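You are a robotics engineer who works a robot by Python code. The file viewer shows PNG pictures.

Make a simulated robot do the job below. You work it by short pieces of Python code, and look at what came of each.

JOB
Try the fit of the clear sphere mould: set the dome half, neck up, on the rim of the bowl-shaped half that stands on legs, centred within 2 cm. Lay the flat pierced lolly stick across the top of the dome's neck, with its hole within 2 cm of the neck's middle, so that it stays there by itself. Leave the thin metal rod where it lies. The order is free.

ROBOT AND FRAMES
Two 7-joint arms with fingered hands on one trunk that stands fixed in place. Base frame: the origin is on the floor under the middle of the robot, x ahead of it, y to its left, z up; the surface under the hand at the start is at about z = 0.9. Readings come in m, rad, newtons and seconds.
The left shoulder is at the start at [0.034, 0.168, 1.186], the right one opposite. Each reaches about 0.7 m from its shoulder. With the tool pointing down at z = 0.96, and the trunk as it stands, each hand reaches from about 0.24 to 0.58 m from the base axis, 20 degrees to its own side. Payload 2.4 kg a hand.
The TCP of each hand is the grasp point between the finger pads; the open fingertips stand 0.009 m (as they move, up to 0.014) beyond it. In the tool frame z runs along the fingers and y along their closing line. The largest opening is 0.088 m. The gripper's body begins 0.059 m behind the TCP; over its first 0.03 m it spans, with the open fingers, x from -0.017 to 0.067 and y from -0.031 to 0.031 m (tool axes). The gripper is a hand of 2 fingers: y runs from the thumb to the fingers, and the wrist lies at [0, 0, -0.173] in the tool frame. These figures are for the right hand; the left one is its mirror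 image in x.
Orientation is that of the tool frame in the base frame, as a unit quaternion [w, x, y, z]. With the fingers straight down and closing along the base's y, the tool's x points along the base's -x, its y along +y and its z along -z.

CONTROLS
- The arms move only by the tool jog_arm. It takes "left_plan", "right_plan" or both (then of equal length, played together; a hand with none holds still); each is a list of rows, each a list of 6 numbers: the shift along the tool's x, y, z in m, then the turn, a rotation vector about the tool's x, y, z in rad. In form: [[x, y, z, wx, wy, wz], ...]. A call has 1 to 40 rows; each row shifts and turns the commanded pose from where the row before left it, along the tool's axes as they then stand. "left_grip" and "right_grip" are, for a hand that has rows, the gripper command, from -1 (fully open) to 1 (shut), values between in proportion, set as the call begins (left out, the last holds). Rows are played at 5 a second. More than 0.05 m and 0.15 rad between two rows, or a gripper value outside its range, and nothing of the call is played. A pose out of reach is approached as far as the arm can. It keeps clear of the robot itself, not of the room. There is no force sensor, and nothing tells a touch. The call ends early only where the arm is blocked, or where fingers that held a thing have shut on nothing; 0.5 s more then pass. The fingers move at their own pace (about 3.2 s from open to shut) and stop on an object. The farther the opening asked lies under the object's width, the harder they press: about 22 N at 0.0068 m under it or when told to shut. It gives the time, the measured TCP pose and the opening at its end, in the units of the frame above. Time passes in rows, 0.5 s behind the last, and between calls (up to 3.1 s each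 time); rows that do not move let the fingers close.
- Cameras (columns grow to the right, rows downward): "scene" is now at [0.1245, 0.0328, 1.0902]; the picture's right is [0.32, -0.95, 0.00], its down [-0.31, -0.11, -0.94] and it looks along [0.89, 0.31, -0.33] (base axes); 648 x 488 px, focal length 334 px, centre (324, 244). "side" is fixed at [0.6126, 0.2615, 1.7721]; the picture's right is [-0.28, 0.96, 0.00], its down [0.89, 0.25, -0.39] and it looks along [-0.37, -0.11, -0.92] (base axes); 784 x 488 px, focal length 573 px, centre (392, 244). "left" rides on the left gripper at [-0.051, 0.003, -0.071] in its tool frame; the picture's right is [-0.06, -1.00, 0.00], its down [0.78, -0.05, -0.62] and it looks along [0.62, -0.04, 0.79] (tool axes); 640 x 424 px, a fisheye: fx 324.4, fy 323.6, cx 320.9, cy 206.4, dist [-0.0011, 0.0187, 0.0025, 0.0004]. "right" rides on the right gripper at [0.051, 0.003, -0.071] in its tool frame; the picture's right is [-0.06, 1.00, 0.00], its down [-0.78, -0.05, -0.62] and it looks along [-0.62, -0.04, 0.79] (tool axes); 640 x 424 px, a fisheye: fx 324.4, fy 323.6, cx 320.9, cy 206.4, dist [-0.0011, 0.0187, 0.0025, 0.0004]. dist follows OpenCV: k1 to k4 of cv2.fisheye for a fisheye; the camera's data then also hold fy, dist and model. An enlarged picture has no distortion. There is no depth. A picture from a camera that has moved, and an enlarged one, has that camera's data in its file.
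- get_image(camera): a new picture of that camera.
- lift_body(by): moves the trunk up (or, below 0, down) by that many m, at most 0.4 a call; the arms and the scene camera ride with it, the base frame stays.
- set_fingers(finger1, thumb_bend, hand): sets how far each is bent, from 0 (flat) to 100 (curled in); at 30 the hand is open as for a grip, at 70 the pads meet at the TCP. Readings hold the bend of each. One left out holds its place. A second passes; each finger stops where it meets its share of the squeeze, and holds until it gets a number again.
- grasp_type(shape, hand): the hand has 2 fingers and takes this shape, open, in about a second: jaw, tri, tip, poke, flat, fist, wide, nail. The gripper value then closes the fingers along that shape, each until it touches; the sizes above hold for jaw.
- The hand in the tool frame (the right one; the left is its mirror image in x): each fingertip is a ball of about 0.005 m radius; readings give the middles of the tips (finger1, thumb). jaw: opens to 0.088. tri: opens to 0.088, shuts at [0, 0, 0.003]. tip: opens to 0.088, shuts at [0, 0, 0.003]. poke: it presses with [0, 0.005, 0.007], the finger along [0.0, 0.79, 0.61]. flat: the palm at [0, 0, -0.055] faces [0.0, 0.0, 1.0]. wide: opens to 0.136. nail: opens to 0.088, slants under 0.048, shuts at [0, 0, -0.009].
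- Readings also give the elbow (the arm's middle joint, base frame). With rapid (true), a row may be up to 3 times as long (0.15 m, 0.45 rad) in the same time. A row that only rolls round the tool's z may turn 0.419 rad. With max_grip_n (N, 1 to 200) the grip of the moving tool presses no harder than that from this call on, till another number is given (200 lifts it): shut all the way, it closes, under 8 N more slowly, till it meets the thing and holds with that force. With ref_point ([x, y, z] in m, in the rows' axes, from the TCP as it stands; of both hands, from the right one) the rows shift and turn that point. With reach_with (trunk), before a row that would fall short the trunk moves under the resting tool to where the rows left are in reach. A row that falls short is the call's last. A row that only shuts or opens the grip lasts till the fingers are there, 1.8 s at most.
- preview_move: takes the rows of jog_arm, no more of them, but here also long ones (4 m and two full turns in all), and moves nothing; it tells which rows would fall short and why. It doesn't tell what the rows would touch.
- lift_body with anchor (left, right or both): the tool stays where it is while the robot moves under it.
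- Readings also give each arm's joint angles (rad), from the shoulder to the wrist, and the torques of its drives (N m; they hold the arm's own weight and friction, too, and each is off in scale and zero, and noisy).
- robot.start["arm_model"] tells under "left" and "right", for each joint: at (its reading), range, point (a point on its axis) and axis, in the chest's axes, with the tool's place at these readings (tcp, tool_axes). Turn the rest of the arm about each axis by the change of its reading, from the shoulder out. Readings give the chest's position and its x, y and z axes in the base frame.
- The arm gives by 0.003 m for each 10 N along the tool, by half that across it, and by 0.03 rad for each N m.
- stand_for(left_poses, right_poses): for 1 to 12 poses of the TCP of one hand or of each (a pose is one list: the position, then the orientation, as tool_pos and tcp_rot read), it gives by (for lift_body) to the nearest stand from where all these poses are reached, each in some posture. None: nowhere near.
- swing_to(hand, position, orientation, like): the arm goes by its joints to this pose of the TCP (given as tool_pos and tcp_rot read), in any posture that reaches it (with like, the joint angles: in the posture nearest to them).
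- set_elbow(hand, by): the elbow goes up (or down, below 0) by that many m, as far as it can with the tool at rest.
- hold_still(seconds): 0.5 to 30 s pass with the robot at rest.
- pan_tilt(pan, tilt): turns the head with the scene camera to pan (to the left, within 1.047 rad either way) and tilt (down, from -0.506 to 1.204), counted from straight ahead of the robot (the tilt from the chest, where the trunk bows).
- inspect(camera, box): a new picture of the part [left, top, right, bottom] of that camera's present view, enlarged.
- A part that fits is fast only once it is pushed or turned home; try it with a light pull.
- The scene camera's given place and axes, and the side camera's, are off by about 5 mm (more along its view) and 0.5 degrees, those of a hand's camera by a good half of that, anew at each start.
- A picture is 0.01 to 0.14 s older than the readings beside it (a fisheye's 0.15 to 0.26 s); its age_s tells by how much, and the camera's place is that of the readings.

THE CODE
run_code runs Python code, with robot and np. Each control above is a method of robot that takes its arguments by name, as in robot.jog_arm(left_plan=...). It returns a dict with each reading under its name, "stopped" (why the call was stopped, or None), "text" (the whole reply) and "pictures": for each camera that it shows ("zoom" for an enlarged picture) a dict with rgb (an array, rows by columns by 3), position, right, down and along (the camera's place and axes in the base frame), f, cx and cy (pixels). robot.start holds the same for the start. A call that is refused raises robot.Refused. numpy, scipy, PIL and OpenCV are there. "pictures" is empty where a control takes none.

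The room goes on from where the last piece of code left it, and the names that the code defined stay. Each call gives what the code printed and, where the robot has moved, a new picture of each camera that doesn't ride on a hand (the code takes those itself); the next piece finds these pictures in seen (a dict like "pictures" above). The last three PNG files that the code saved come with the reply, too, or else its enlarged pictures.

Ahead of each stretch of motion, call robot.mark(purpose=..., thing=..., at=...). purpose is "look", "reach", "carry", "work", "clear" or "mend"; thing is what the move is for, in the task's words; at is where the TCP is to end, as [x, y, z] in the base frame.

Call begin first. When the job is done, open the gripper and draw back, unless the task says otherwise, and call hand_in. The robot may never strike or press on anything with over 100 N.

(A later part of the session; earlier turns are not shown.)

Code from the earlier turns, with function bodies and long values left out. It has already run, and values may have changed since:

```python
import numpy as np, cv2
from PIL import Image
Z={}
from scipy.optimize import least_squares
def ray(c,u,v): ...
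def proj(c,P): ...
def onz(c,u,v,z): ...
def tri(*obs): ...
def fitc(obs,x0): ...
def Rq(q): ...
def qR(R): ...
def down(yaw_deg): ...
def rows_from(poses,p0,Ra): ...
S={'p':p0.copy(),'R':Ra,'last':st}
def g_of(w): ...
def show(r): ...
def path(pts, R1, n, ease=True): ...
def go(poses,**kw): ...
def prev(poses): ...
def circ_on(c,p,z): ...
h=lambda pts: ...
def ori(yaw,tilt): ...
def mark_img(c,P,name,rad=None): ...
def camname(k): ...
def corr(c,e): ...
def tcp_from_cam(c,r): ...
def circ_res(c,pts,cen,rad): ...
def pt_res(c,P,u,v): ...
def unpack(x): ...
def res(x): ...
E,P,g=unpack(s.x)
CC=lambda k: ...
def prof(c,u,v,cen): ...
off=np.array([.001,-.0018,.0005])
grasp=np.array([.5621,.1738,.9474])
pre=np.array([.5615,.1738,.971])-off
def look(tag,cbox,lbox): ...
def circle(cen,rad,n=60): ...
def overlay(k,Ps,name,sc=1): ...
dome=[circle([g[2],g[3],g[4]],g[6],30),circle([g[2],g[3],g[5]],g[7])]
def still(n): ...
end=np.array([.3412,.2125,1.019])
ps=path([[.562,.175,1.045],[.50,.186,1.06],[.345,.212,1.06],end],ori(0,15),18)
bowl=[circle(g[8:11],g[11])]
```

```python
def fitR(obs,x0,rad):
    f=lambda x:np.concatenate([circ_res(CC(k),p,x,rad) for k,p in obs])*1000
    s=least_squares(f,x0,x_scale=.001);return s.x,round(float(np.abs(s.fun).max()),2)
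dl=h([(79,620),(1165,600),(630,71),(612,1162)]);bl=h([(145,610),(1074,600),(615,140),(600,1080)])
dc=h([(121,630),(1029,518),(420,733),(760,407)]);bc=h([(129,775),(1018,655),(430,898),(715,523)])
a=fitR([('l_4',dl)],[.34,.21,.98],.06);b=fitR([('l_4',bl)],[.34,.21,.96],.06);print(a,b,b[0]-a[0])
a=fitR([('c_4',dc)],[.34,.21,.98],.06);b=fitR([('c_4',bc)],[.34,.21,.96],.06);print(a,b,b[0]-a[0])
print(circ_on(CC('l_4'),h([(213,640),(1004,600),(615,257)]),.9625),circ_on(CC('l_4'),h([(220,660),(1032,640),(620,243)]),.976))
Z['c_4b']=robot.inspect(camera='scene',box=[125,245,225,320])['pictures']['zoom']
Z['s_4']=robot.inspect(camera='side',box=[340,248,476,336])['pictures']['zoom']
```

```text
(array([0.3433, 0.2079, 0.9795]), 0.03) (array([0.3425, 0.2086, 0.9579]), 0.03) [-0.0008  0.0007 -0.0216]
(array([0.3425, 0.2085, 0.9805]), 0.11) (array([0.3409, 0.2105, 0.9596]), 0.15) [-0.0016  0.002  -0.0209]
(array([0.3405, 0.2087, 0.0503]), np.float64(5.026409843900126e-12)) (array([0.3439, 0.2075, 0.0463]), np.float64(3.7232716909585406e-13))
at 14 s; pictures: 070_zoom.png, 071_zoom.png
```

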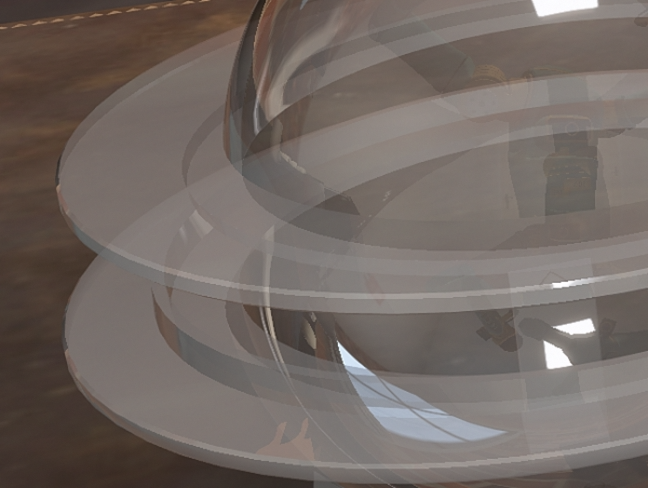

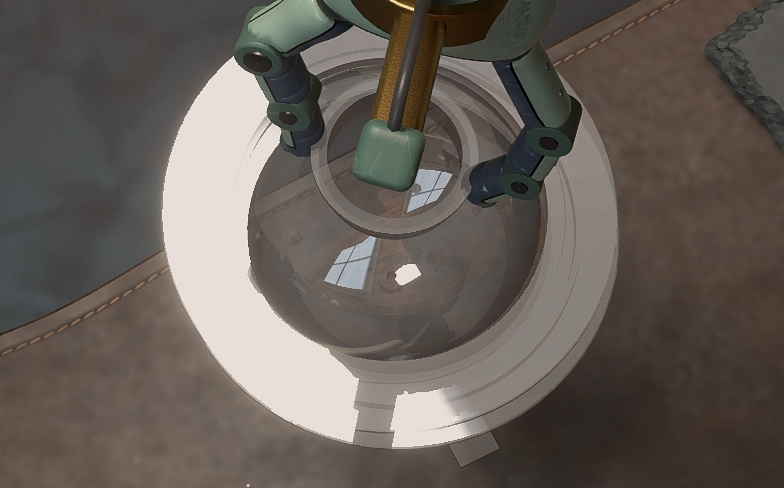

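```python
e=S['p']+[-.0012,.0014,-.0158]
r=go(path([S['p']+[-.0012,.0014,-.004],e],ori(0,15),5))
look('5',[115,170,325,330],[180,0,480,300])
overlay('c_5',bowl,'a.png',2);overlay('l_5',[],'c.png',1)
```

```text
t 15.9 stopped None pos [0.34, 0.213, 1.0065] zaxis [ 0.2598 -0.0017 -0.9657] yaw 0.13 gap 0.0358
  tips [[0.0, 0.0209, 0.003], [-0.0001, -0.0245, 0.0035]] bend [56.0, 52.0] q [2.049, 1.204, -2.1, 2.313, 1.346, -1.253, 2.704] tau [4.47, -2.22, 1.97, -0.7, -0.03, 0.05, 0.0] chest [0.0181, 0.0015, 1.1883]
tcp from cam [0.3403 0.2111 1.0068] cmd [0.34   0.2139 1.0032]
at 16 s; pictures: scene, side, a.png, c.png
```

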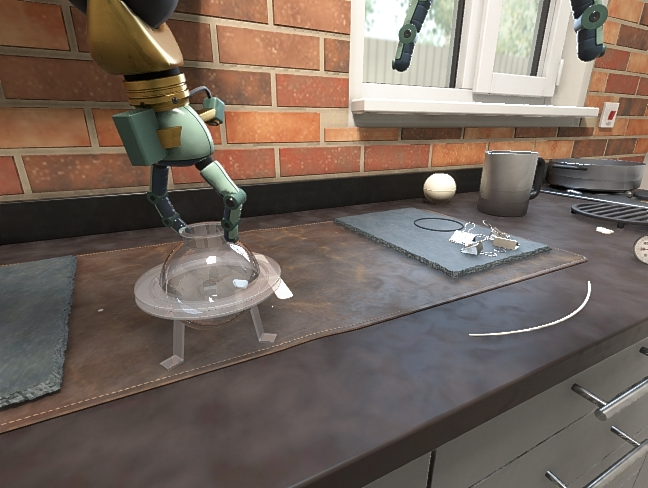

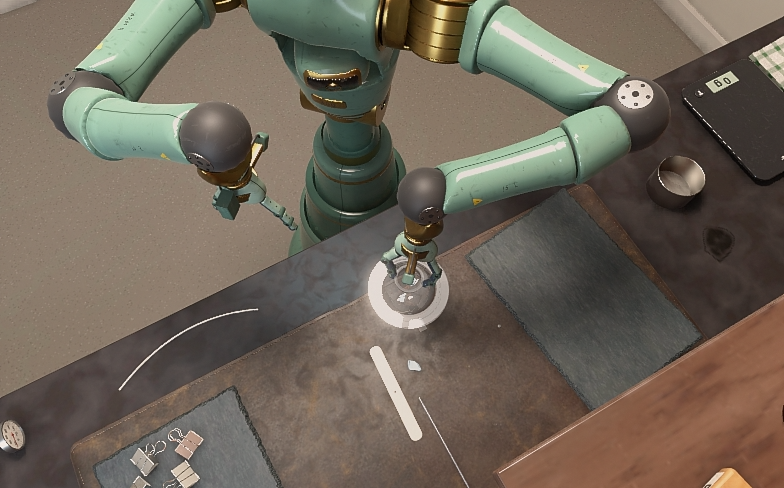

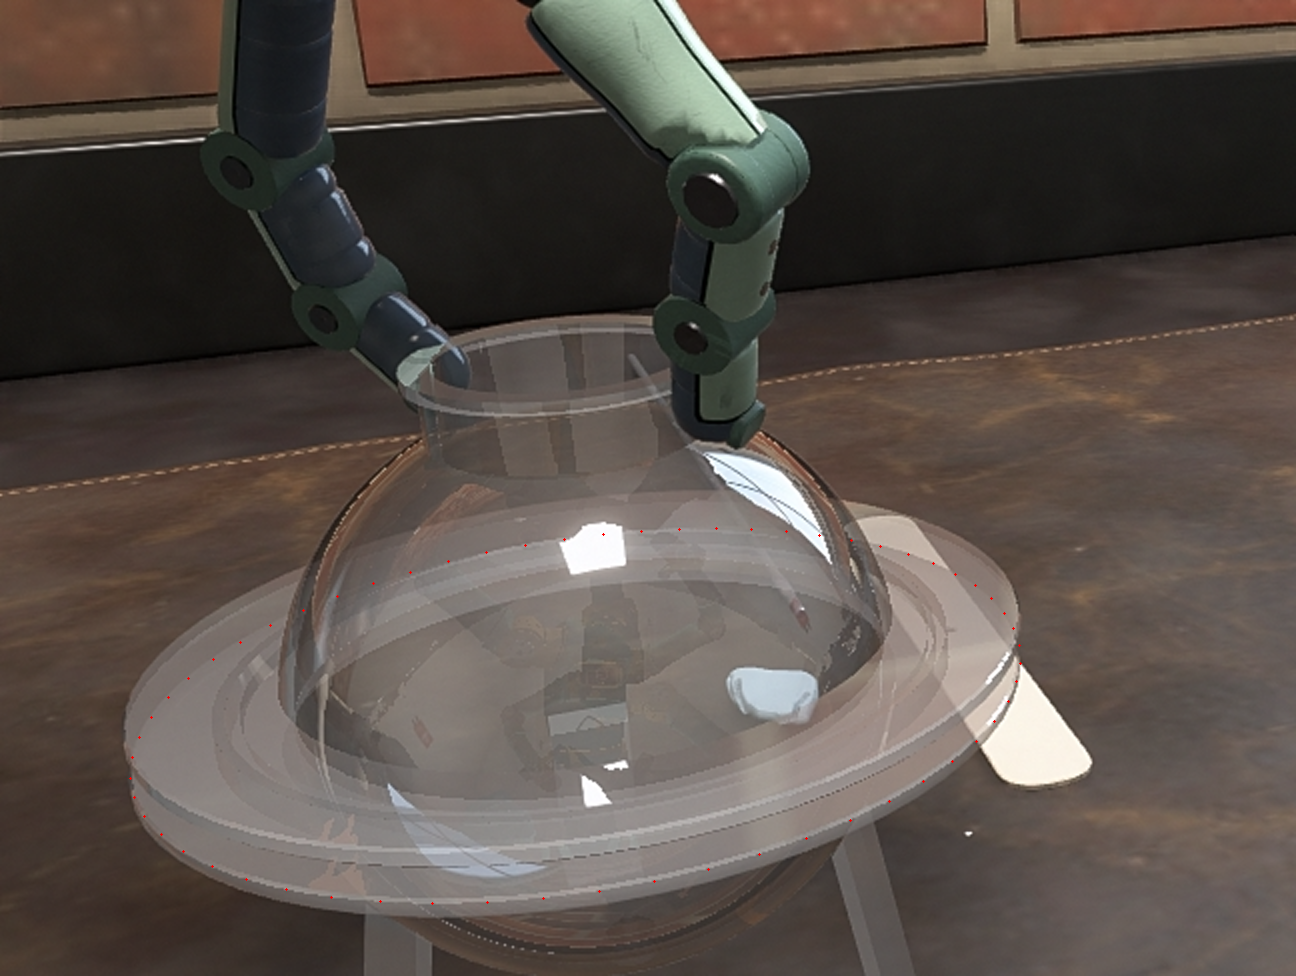

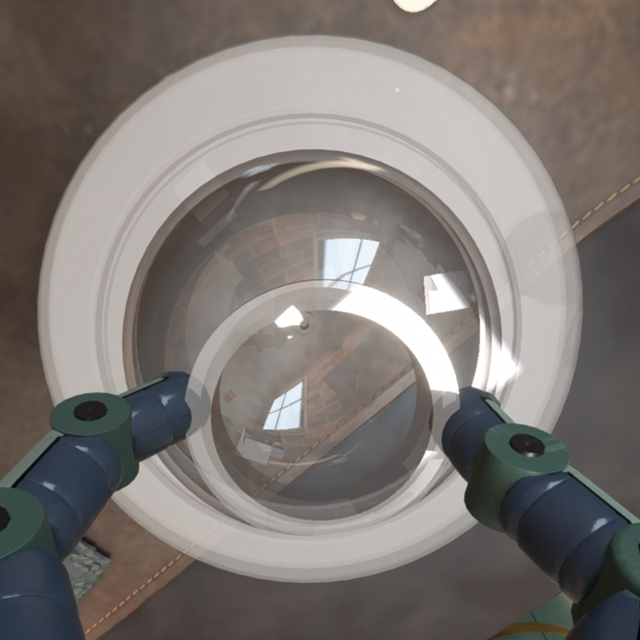

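```python
robot.mark(purpose='clear',thing='dome half',at=[.341,.212,1.005])
try:
    r=robot.grasp_type(shape='nail',hand='left');show(r);print(r['text'][:400])
except robot.Refused as ex:
    print('refused',ex)
look('6',[115,170,325,330],[180,0,480,300])
overlay('c_6',bowl,'a.png',2);overlay('L_6',[],'c.png',2)
```

```text
t 16.8 stopped None pos [0.3396, 0.213, 1.0054] zaxis [ 0.2598 -0.0017 -0.9657] yaw 0.13 gap 0.0831
  tips [[-0.0002, 0.0462, 0.0044], [0.0001, -0.049, 0.0037]] bend [32.0, 33.0] q [2.046, 1.204, -2.101, 2.311, 1.342, -1.251, 2.704] tau [4.75, -3.19, 2.8, -0.25, -0.2, -0.01, 0.07] chest [0.0182, 0.0016, 1.1883]
clock: 16.8
left_tool_pos: [0.3396, 0.213, 1.0054]
left_tcp_rot: [0.131, -0.001, 0.991, -0.001]
left_finger_gap: 0.0831
left_shape: nail
left_bend: [32.0, 33.0]
left_fingertips: [[-0.0002, 0.0462, 0.0044], [0.0001, -0.049, 0.0037]]
left_joint angles: [2.046, 1.204, -2.101, 2.311, 1.342, -1.251, 2.704]
left_joint torques: [4.75, -3.19, 2.8, -0.25, -0.2, -0.01, 0.07]
left_elbow: [0.1462, 0.4128, 1.2
tcp from cam [0.3402 0.2115 1.0053] cmd [0.34   0.2139 1.0032]
at 17 s; pictures: scene, side, a.png, c.png
```

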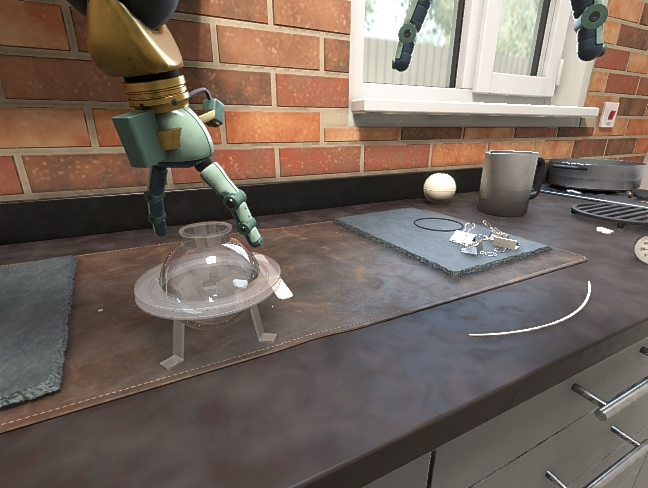

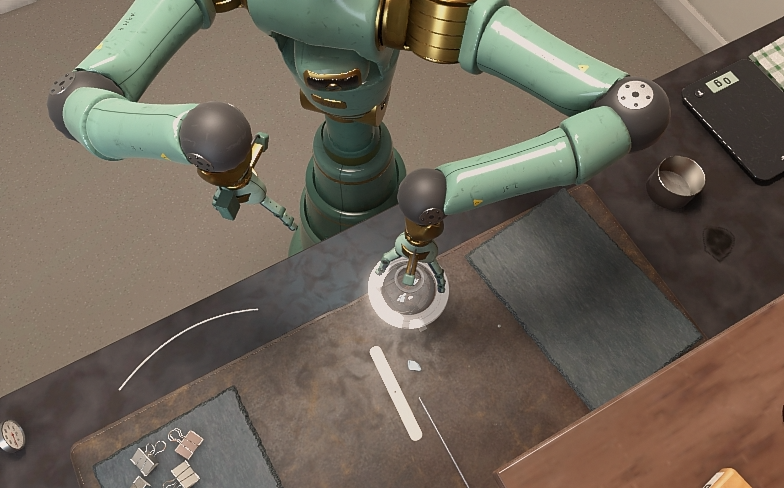

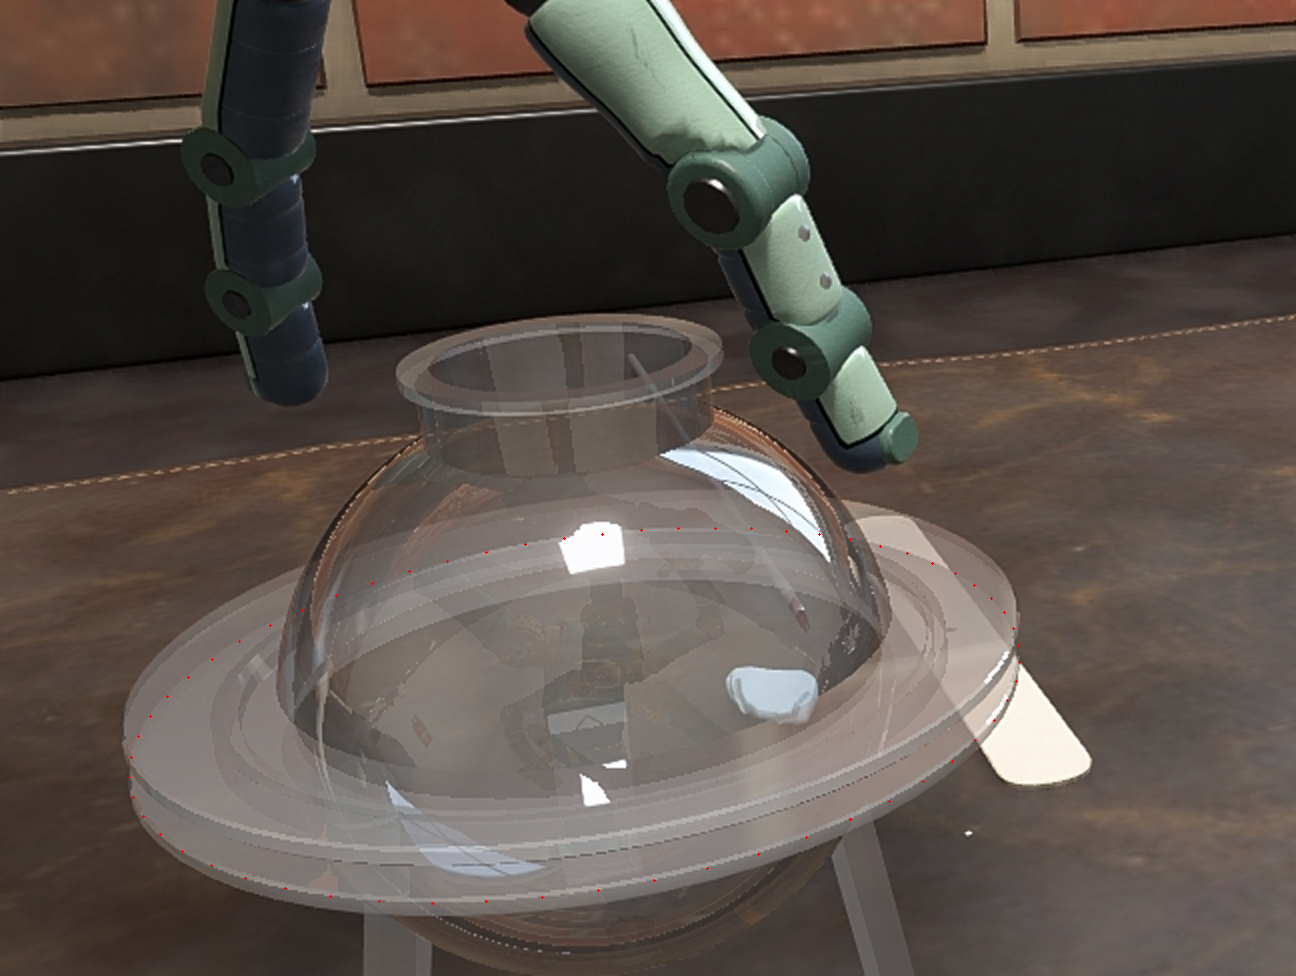

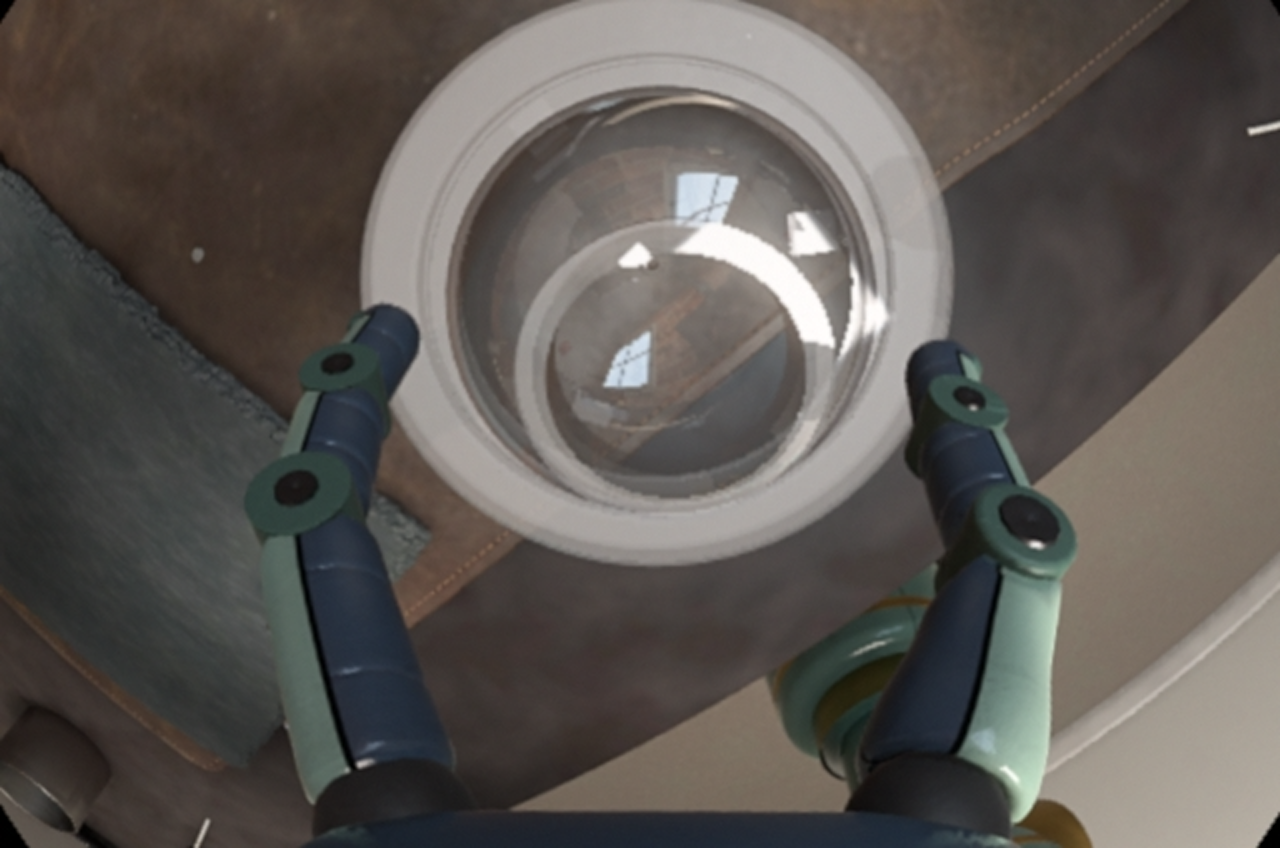

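```python
def stick_from(k,z,thr=170):
    c=CC(k);im=c['rgb'].astype(int)
    m=((im[...,0]>thr)&(im[...,0]-im[...,2]>12)).astype(np.uint8)
    n,lab,stats,_=cv2.connectedComponentsWithStats(m);i=1+stats[1:,4].argmax()
    cn=max(cv2.findContours((lab==i).astype(np.uint8),cv2.RETR_EXTERNAL,cv2.CHAIN_APPROX_NONE)[0],key=len)[:,0]
    Q=np.array([onz(c,u,v,z)[:2] for u,v in cn[::2]])
    return cv2.minAreaRect((Q*1000).astype(np.float32))
Z['s_7']=robot.inspect(camera='side',box=[320,340,480,446])['pictures']['zoom']
print(stick_from('s_7',.9045))
print('neck',fitR([('c_6',h([(395,372),(724,350),(600,314),(520,404)]))],[.34,.21,1.0],.0211))
pre=np.array([.4815,.2320,.935])
ps=path([[.342,.214,1.06],[.45,.228,1.06],[.483,.232,1.02],pre],down(42.5),15)
for p,_ in ps: print(p,round(float(np.hypot(p[0]-.3407,p[1]-.2103)),3))
prev(ps+[([.4815,.232,.90],down(42.5))])
```

```text
((481.9376525878906, 230.36209106445312), (150.05227661132812, 18.17123794555664), 42.5231819152832)
neck (array([0.1184, 0.0301, 1.0816]), 0.12)
[0.3402 0.2139 1.0058] 0.004
[0.3417 0.2141 1.0132] 0.004
[0.3475 0.2148 1.0239] 0.008
[0.3598 0.2164 1.0345] 0.02
[0.3781 0.2187 1.0416] 0.038
[0.4002 0.2215 1.0435] 0.061
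[0.4237 0.2245 1.0395] 0.084
[0.4455 0.2273 1.0289] 0.106
[0.4626 0.2295 1.0124] 0.123
[0.4733 0.2309 0.9928] 0.134
[0.4787 0.2316 0.9737] 0.14
[0.4809 0.2319 0.9574] 0.142
[0.4815 0.232  0.9452] 0.142
[0.4815 0.232  0.9376] 0.142
[0.4815 0.232  0.935 ] 0.142
max step 0.03500000000000003 0.08201181184220063 every row is in reach
left fingertips at the last pose, as now bent (base frame): [[0.45, 0.266, 0.898], [0.514, 0.196, 0.898]]
at 17 s; pictures: scene, side, 082_zoom.png
```

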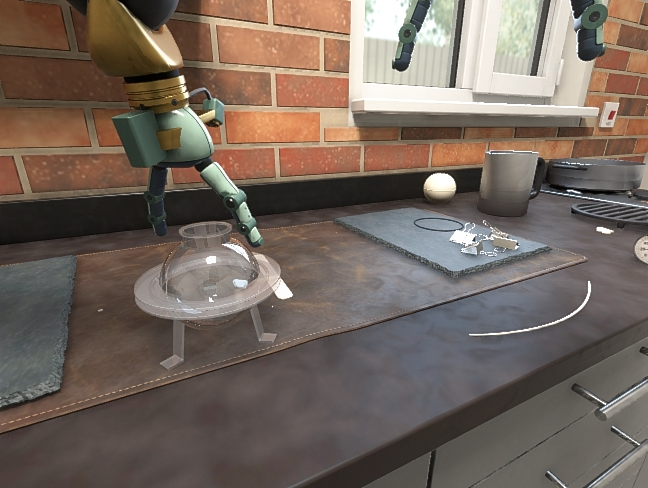

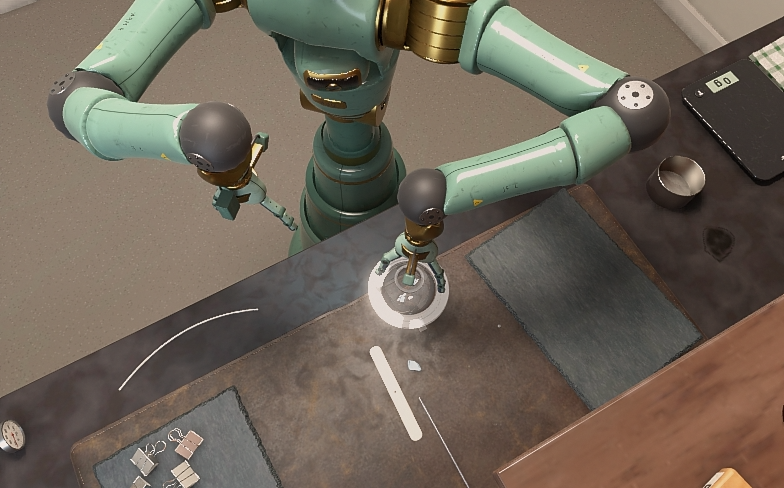

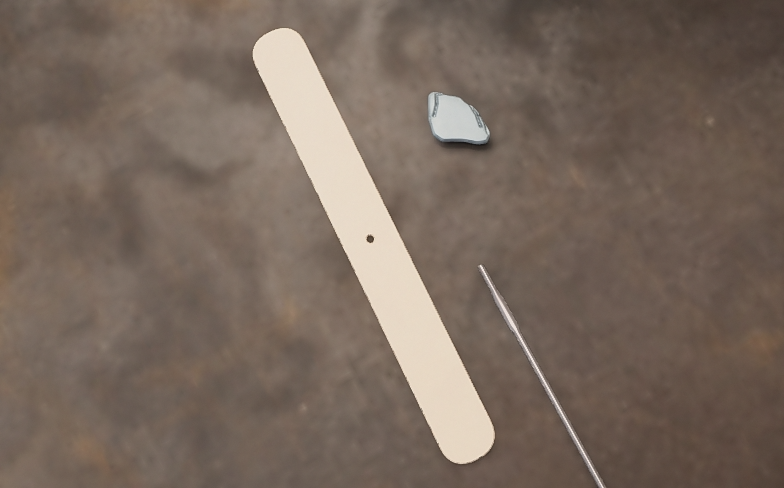

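```python
pre=np.array([.4815,.2320,.925])
ps=path([[.342,.214,1.06],[.45,.228,1.06],[.483,.232,1.02],pre],down(42.5),15)
robot.mark(purpose='reach',thing='flat pierced lolly stick',at=[.482,.230,.902])
r=go(ps,left_grip=g_of(0.029))
look('8',[215,215,325,300],[200,60,460,290])
Z['r_8']=robot.inspect(camera='right',box=[470,100,570,205])['pictures']['zoom']
u=np.array([np.cos(np.radians(42.5)),np.sin(np.radians(42.5)),0]);w=np.array([-u[1],u[0],0]);sc=np.array([.4819,.2304,.9045])
stick=[np.array([sc+a*u+b*w for a in np.linspace(-.07,.07,15) for b in (-.009,.009)]+[sc])]
overlay('c_8',[],'a.png',1);overlay('L_8',stick,'b.png',2);overlay('r_8',[],'c.png',1)
```

```text
t 20.1 stopped None pos [0.4824, 0.2302, 0.9267] zaxis [ 0.003   0.0033 -1.    ] yaw 42.56 gap 0.0311
  tips [[0.0004, 0.0202, -0.0096], [-0.0002, -0.0195, -0.009]] bend [61.0, 42.0] q [1.703, 0.677, -2.051, 1.241, 1.77, -1.183, 2.826] tau [9.09, -0.93, 2.63, -0.86, -0.16, 0.02, 0.07] chest [0.0193, -0.0002, 1.1875]
tcp from cam [0.482  0.2299 0.9255] cmd [0.4815 0.232  0.925 ]
at 20 s; pictures: scene, side, a.png, b.png, c.png
```

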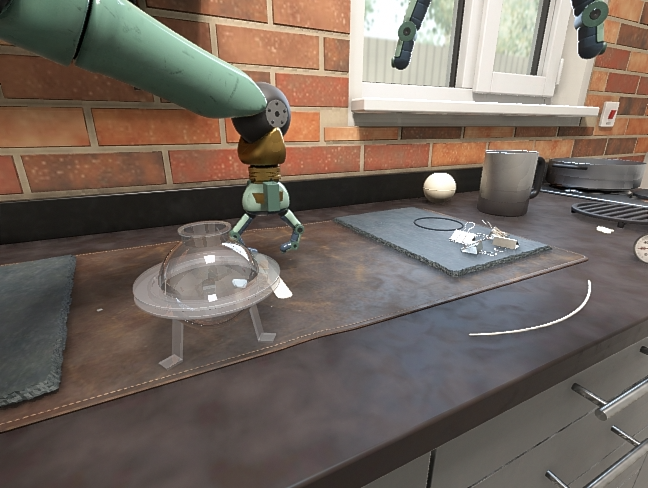

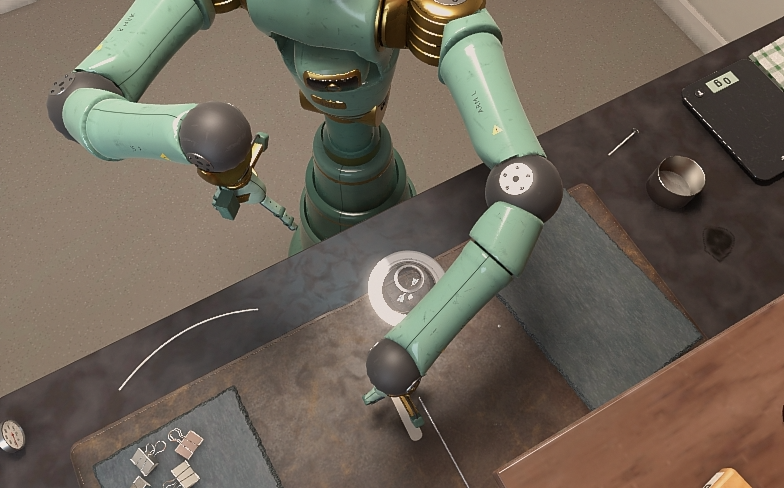

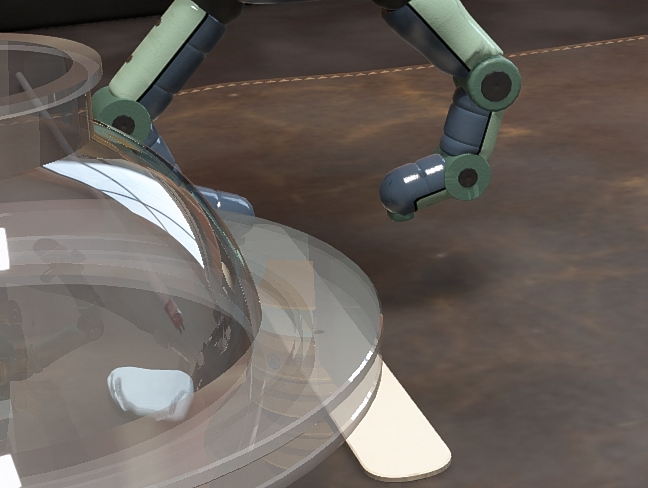

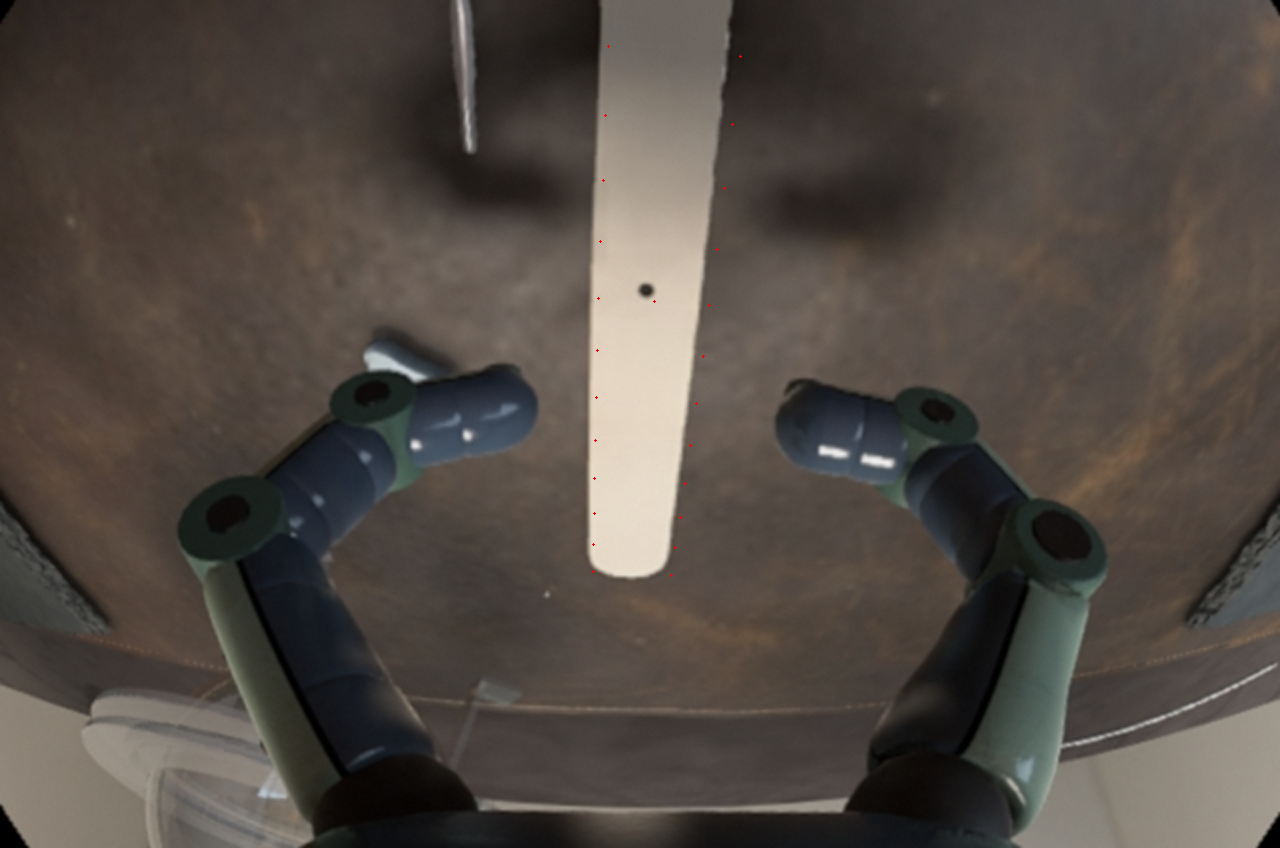

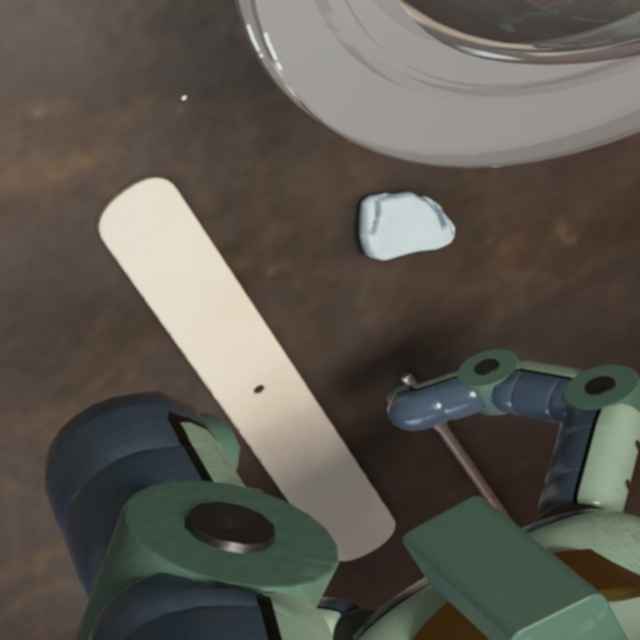

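```python
e=S['p']+.0014*w+.0004*u;e[2]=.8972
m=e.copy();m[2]=.915
r=go(path([m,e],down(42.5),7))
look('9',[215,215,325,300],[200,60,460,290])
Z['r_9']=robot.inspect(camera='right',box=[480,115,560,195])['pictures']['zoom']
overlay('c_9',[],'a.png',2);overlay('l_9',[],'b.png',1);overlay('r_9',[],'c.png',1)
```

```text
t 21.8 stopped None pos [0.4829, 0.231, 0.8991] zaxis [ 0.003   0.0033 -1.    ] yaw 42.56 gap 0.0311
  tips [[0.0004, 0.0202, -0.0096], [-0.0002, -0.0195, -0.009]] bend [61.0, 42.0] q [1.634, 0.66, -2.047, 1.196, 1.752, -1.134, 2.812] tau [8.72, -1.16, 2.41, -0.55, -0.08, 0.05, 0.07] chest [0.0192, -0.0002, 1.1875]
tcp from cam [0.4814 0.2319 0.8998] cmd [0.4808 0.2333 0.8972]
at 22 s; pictures: scene, side, a.png, b.png, c.png
```

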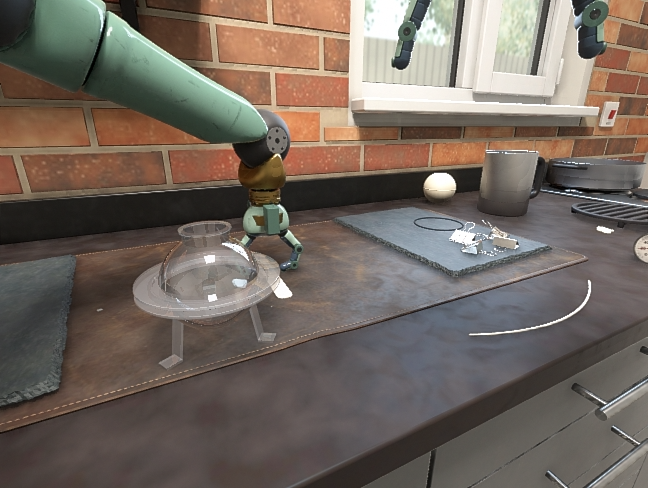

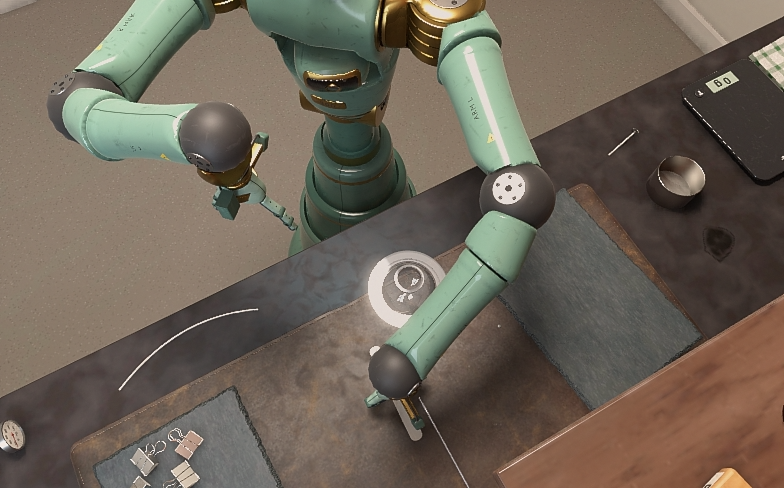

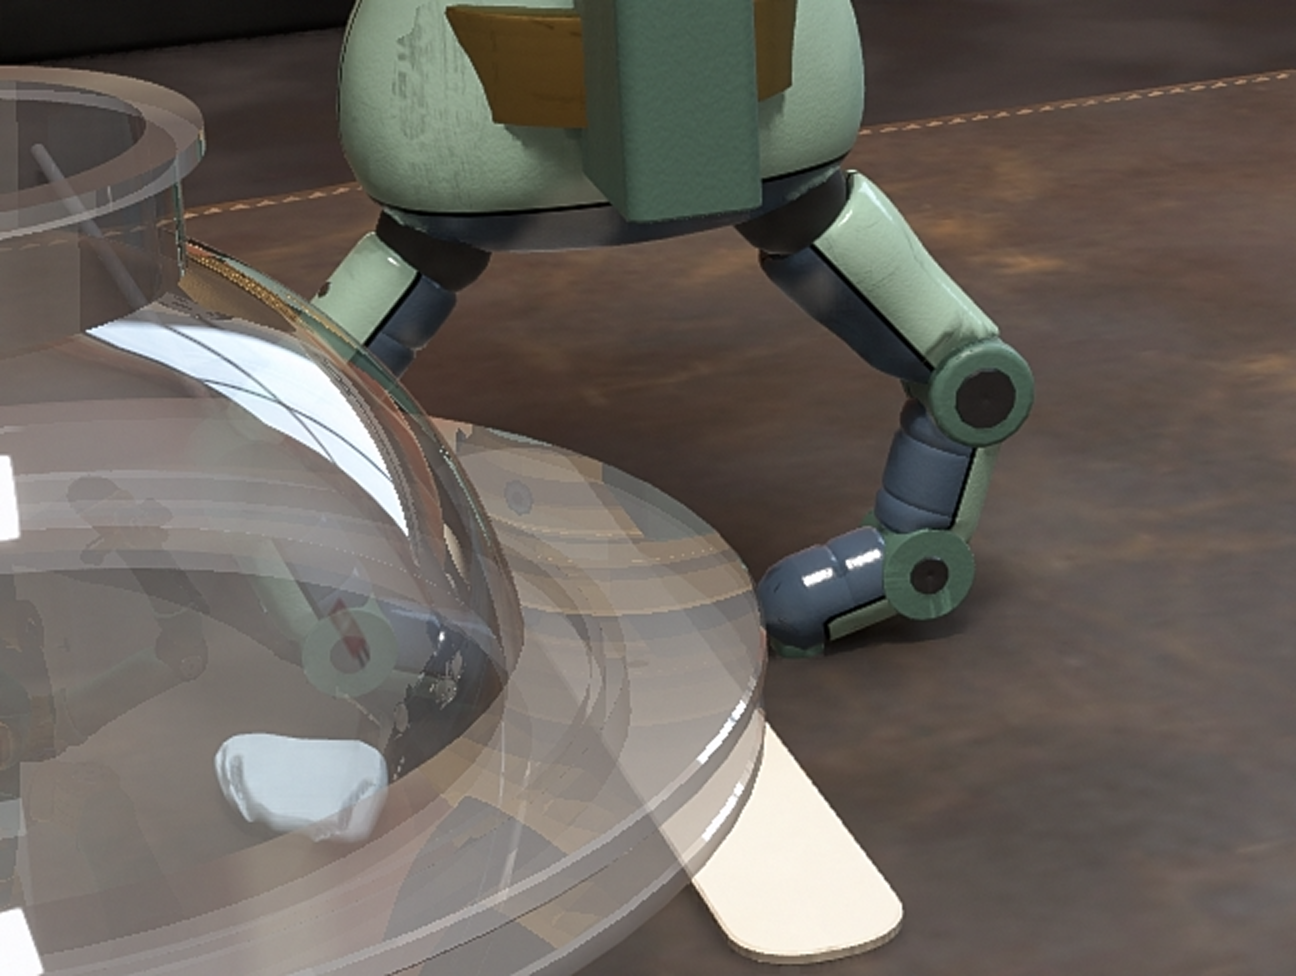

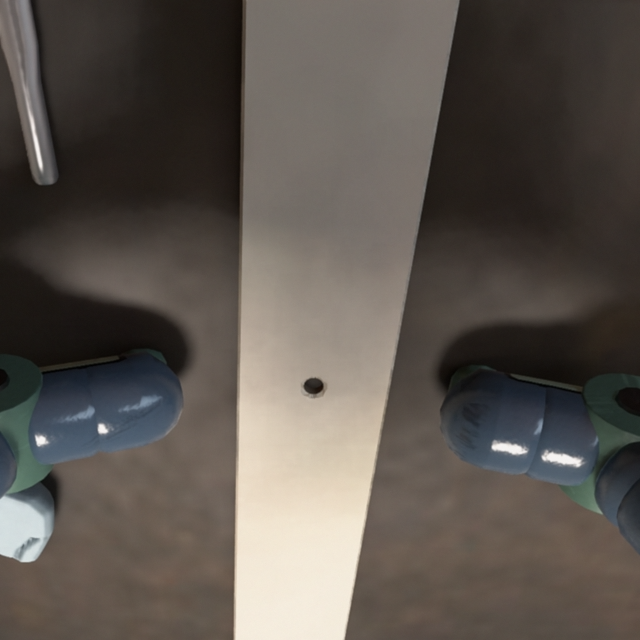

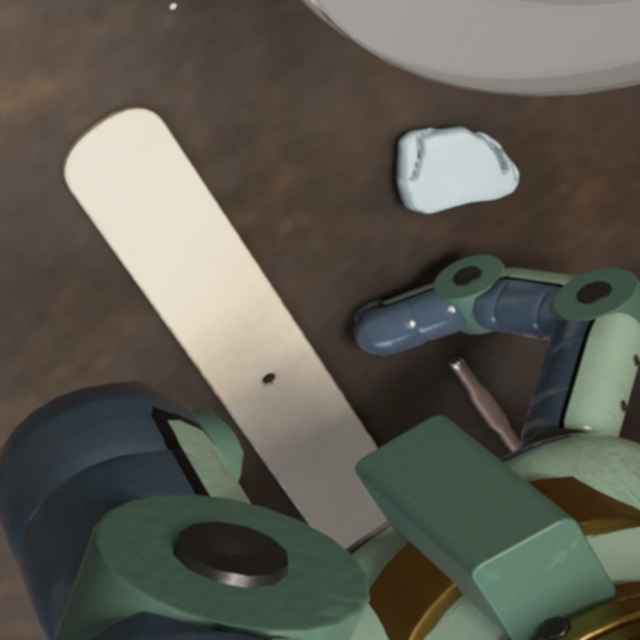

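```python
e=S['p']+[0,0,-.0012]
r=go([(e,S['R'])]*6,left_grip=1,max_grip_n=5)
look('10',[215,215,325,300],[200,60,460,290])
Z['r_10']=robot.inspect(camera='right',box=[480,115,560,195])['pictures']['zoom']
overlay('c_10',[],'a.png',2);overlay('l_10',[],'b.png',1);overlay('r_10',[],'c.png',1)
```

```text
t 23.3 stopped None pos [0.4816, 0.2309, 0.898] zaxis [ 0.003   0.0033 -1.    ] yaw 42.56 gap 0.0138
  tips [[0.0003, 0.0101, -0.0093], [0.0001, -0.0137, -0.0101]] bend [72.0, 94.0] q [1.632, 0.658, -2.046, 1.19, 1.754, -1.133, 2.806] tau [8.1, -0.49, 1.92, -0.6, -0.05, 0.01, 0.03] chest [0.0189, -0.0003, 1.1875]
tcp from cam [0.4814 0.2319 0.8983] cmd [0.4808 0.2333 0.896 ]
at 23 s; pictures: scene, side, a.png, b.png, c.png
```

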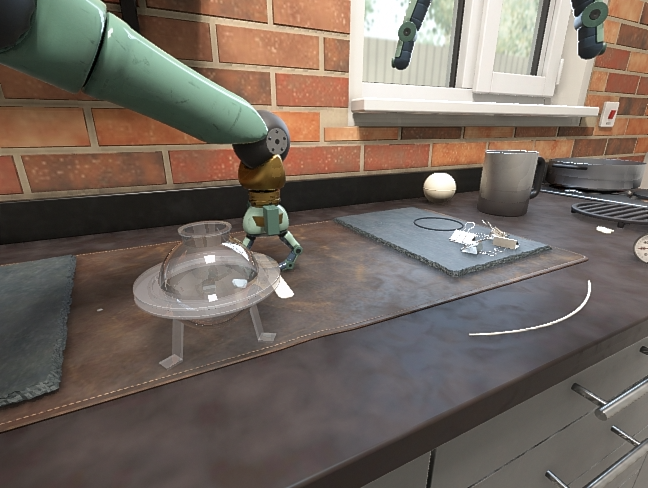

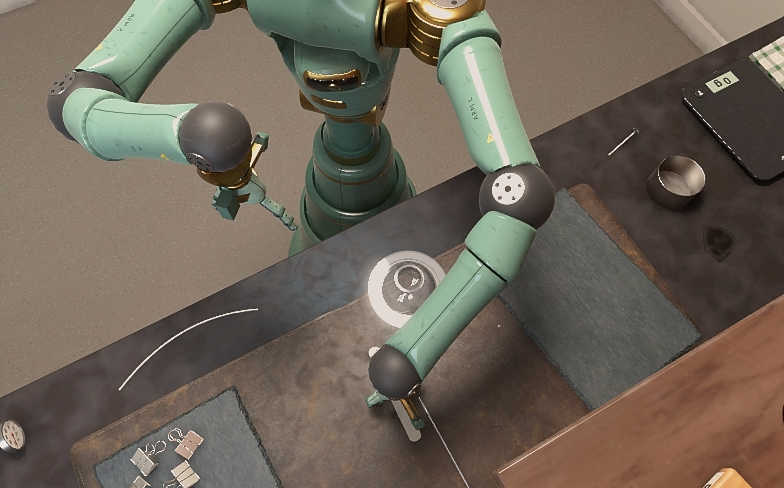

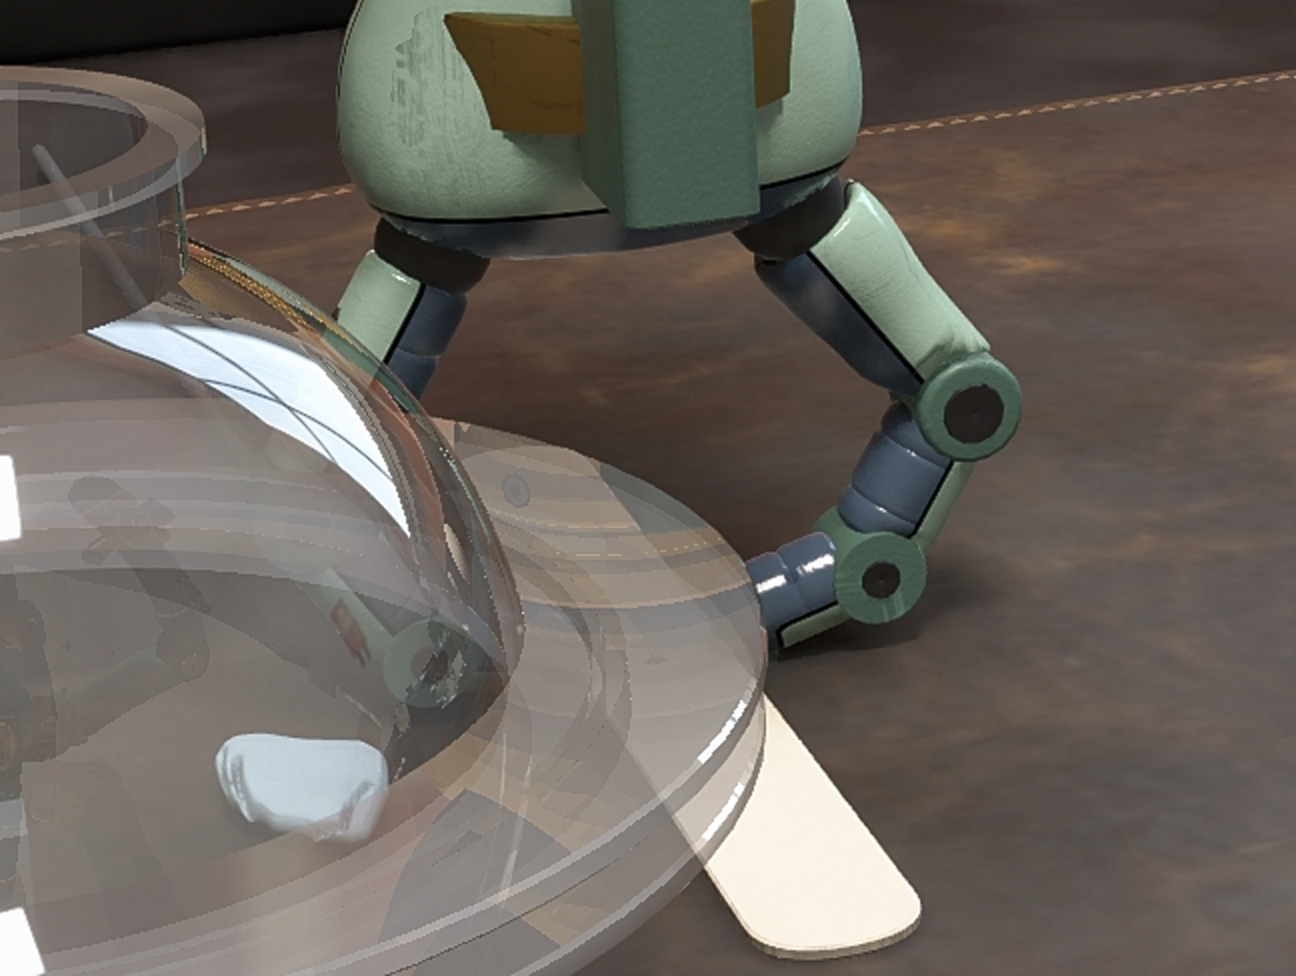

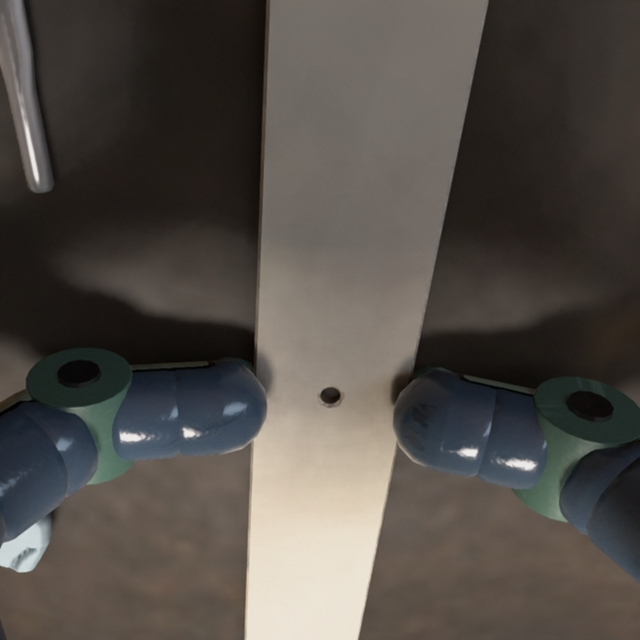

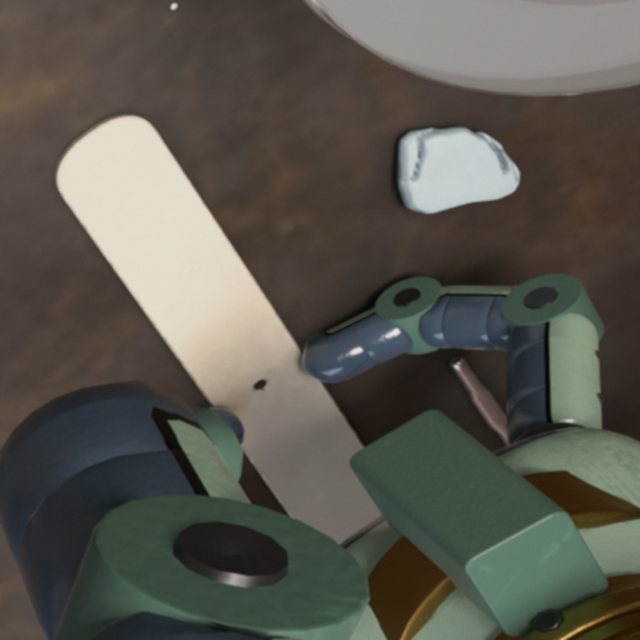

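```python
robot.mark(purpose='carry',thing='flat pierced lolly stick',at=[.341,.212,1.003])
zc=S['p'][2]
r=go([(S['p']+[0,0,dz],S['R']) for dz in (.004,.011,.019,.027,.035)])
look('11',[205,195,325,285],[200,60,460,290])
overlay('c_11',[],'a.png',2);overlay('l_11',[],'b.png',1)
```

```text
t 24.9 stopped None pos [0.4829, 0.2333, 0.9348] zaxis [ 0.003   0.0033 -1.    ] yaw 42.56 gap 0.0121
  tips [[0.0003, 0.0101, -0.0093], [0.0003, -0.0144, -0.0089]] bend [72.0, 47.0] q [1.705, 0.693, -2.023, 1.25, 1.756, -1.21, 2.826] tau [9.36, -0.55, 2.61, -0.83, -0.1, 0.01, 0.04] chest [0.0192, -0.0001, 1.1875]
tcp from cam [0.4819 0.2317 0.9323] cmd [0.4808 0.2333 0.931 ]
at 25 s; pictures: scene, side, a.png, b.png
```

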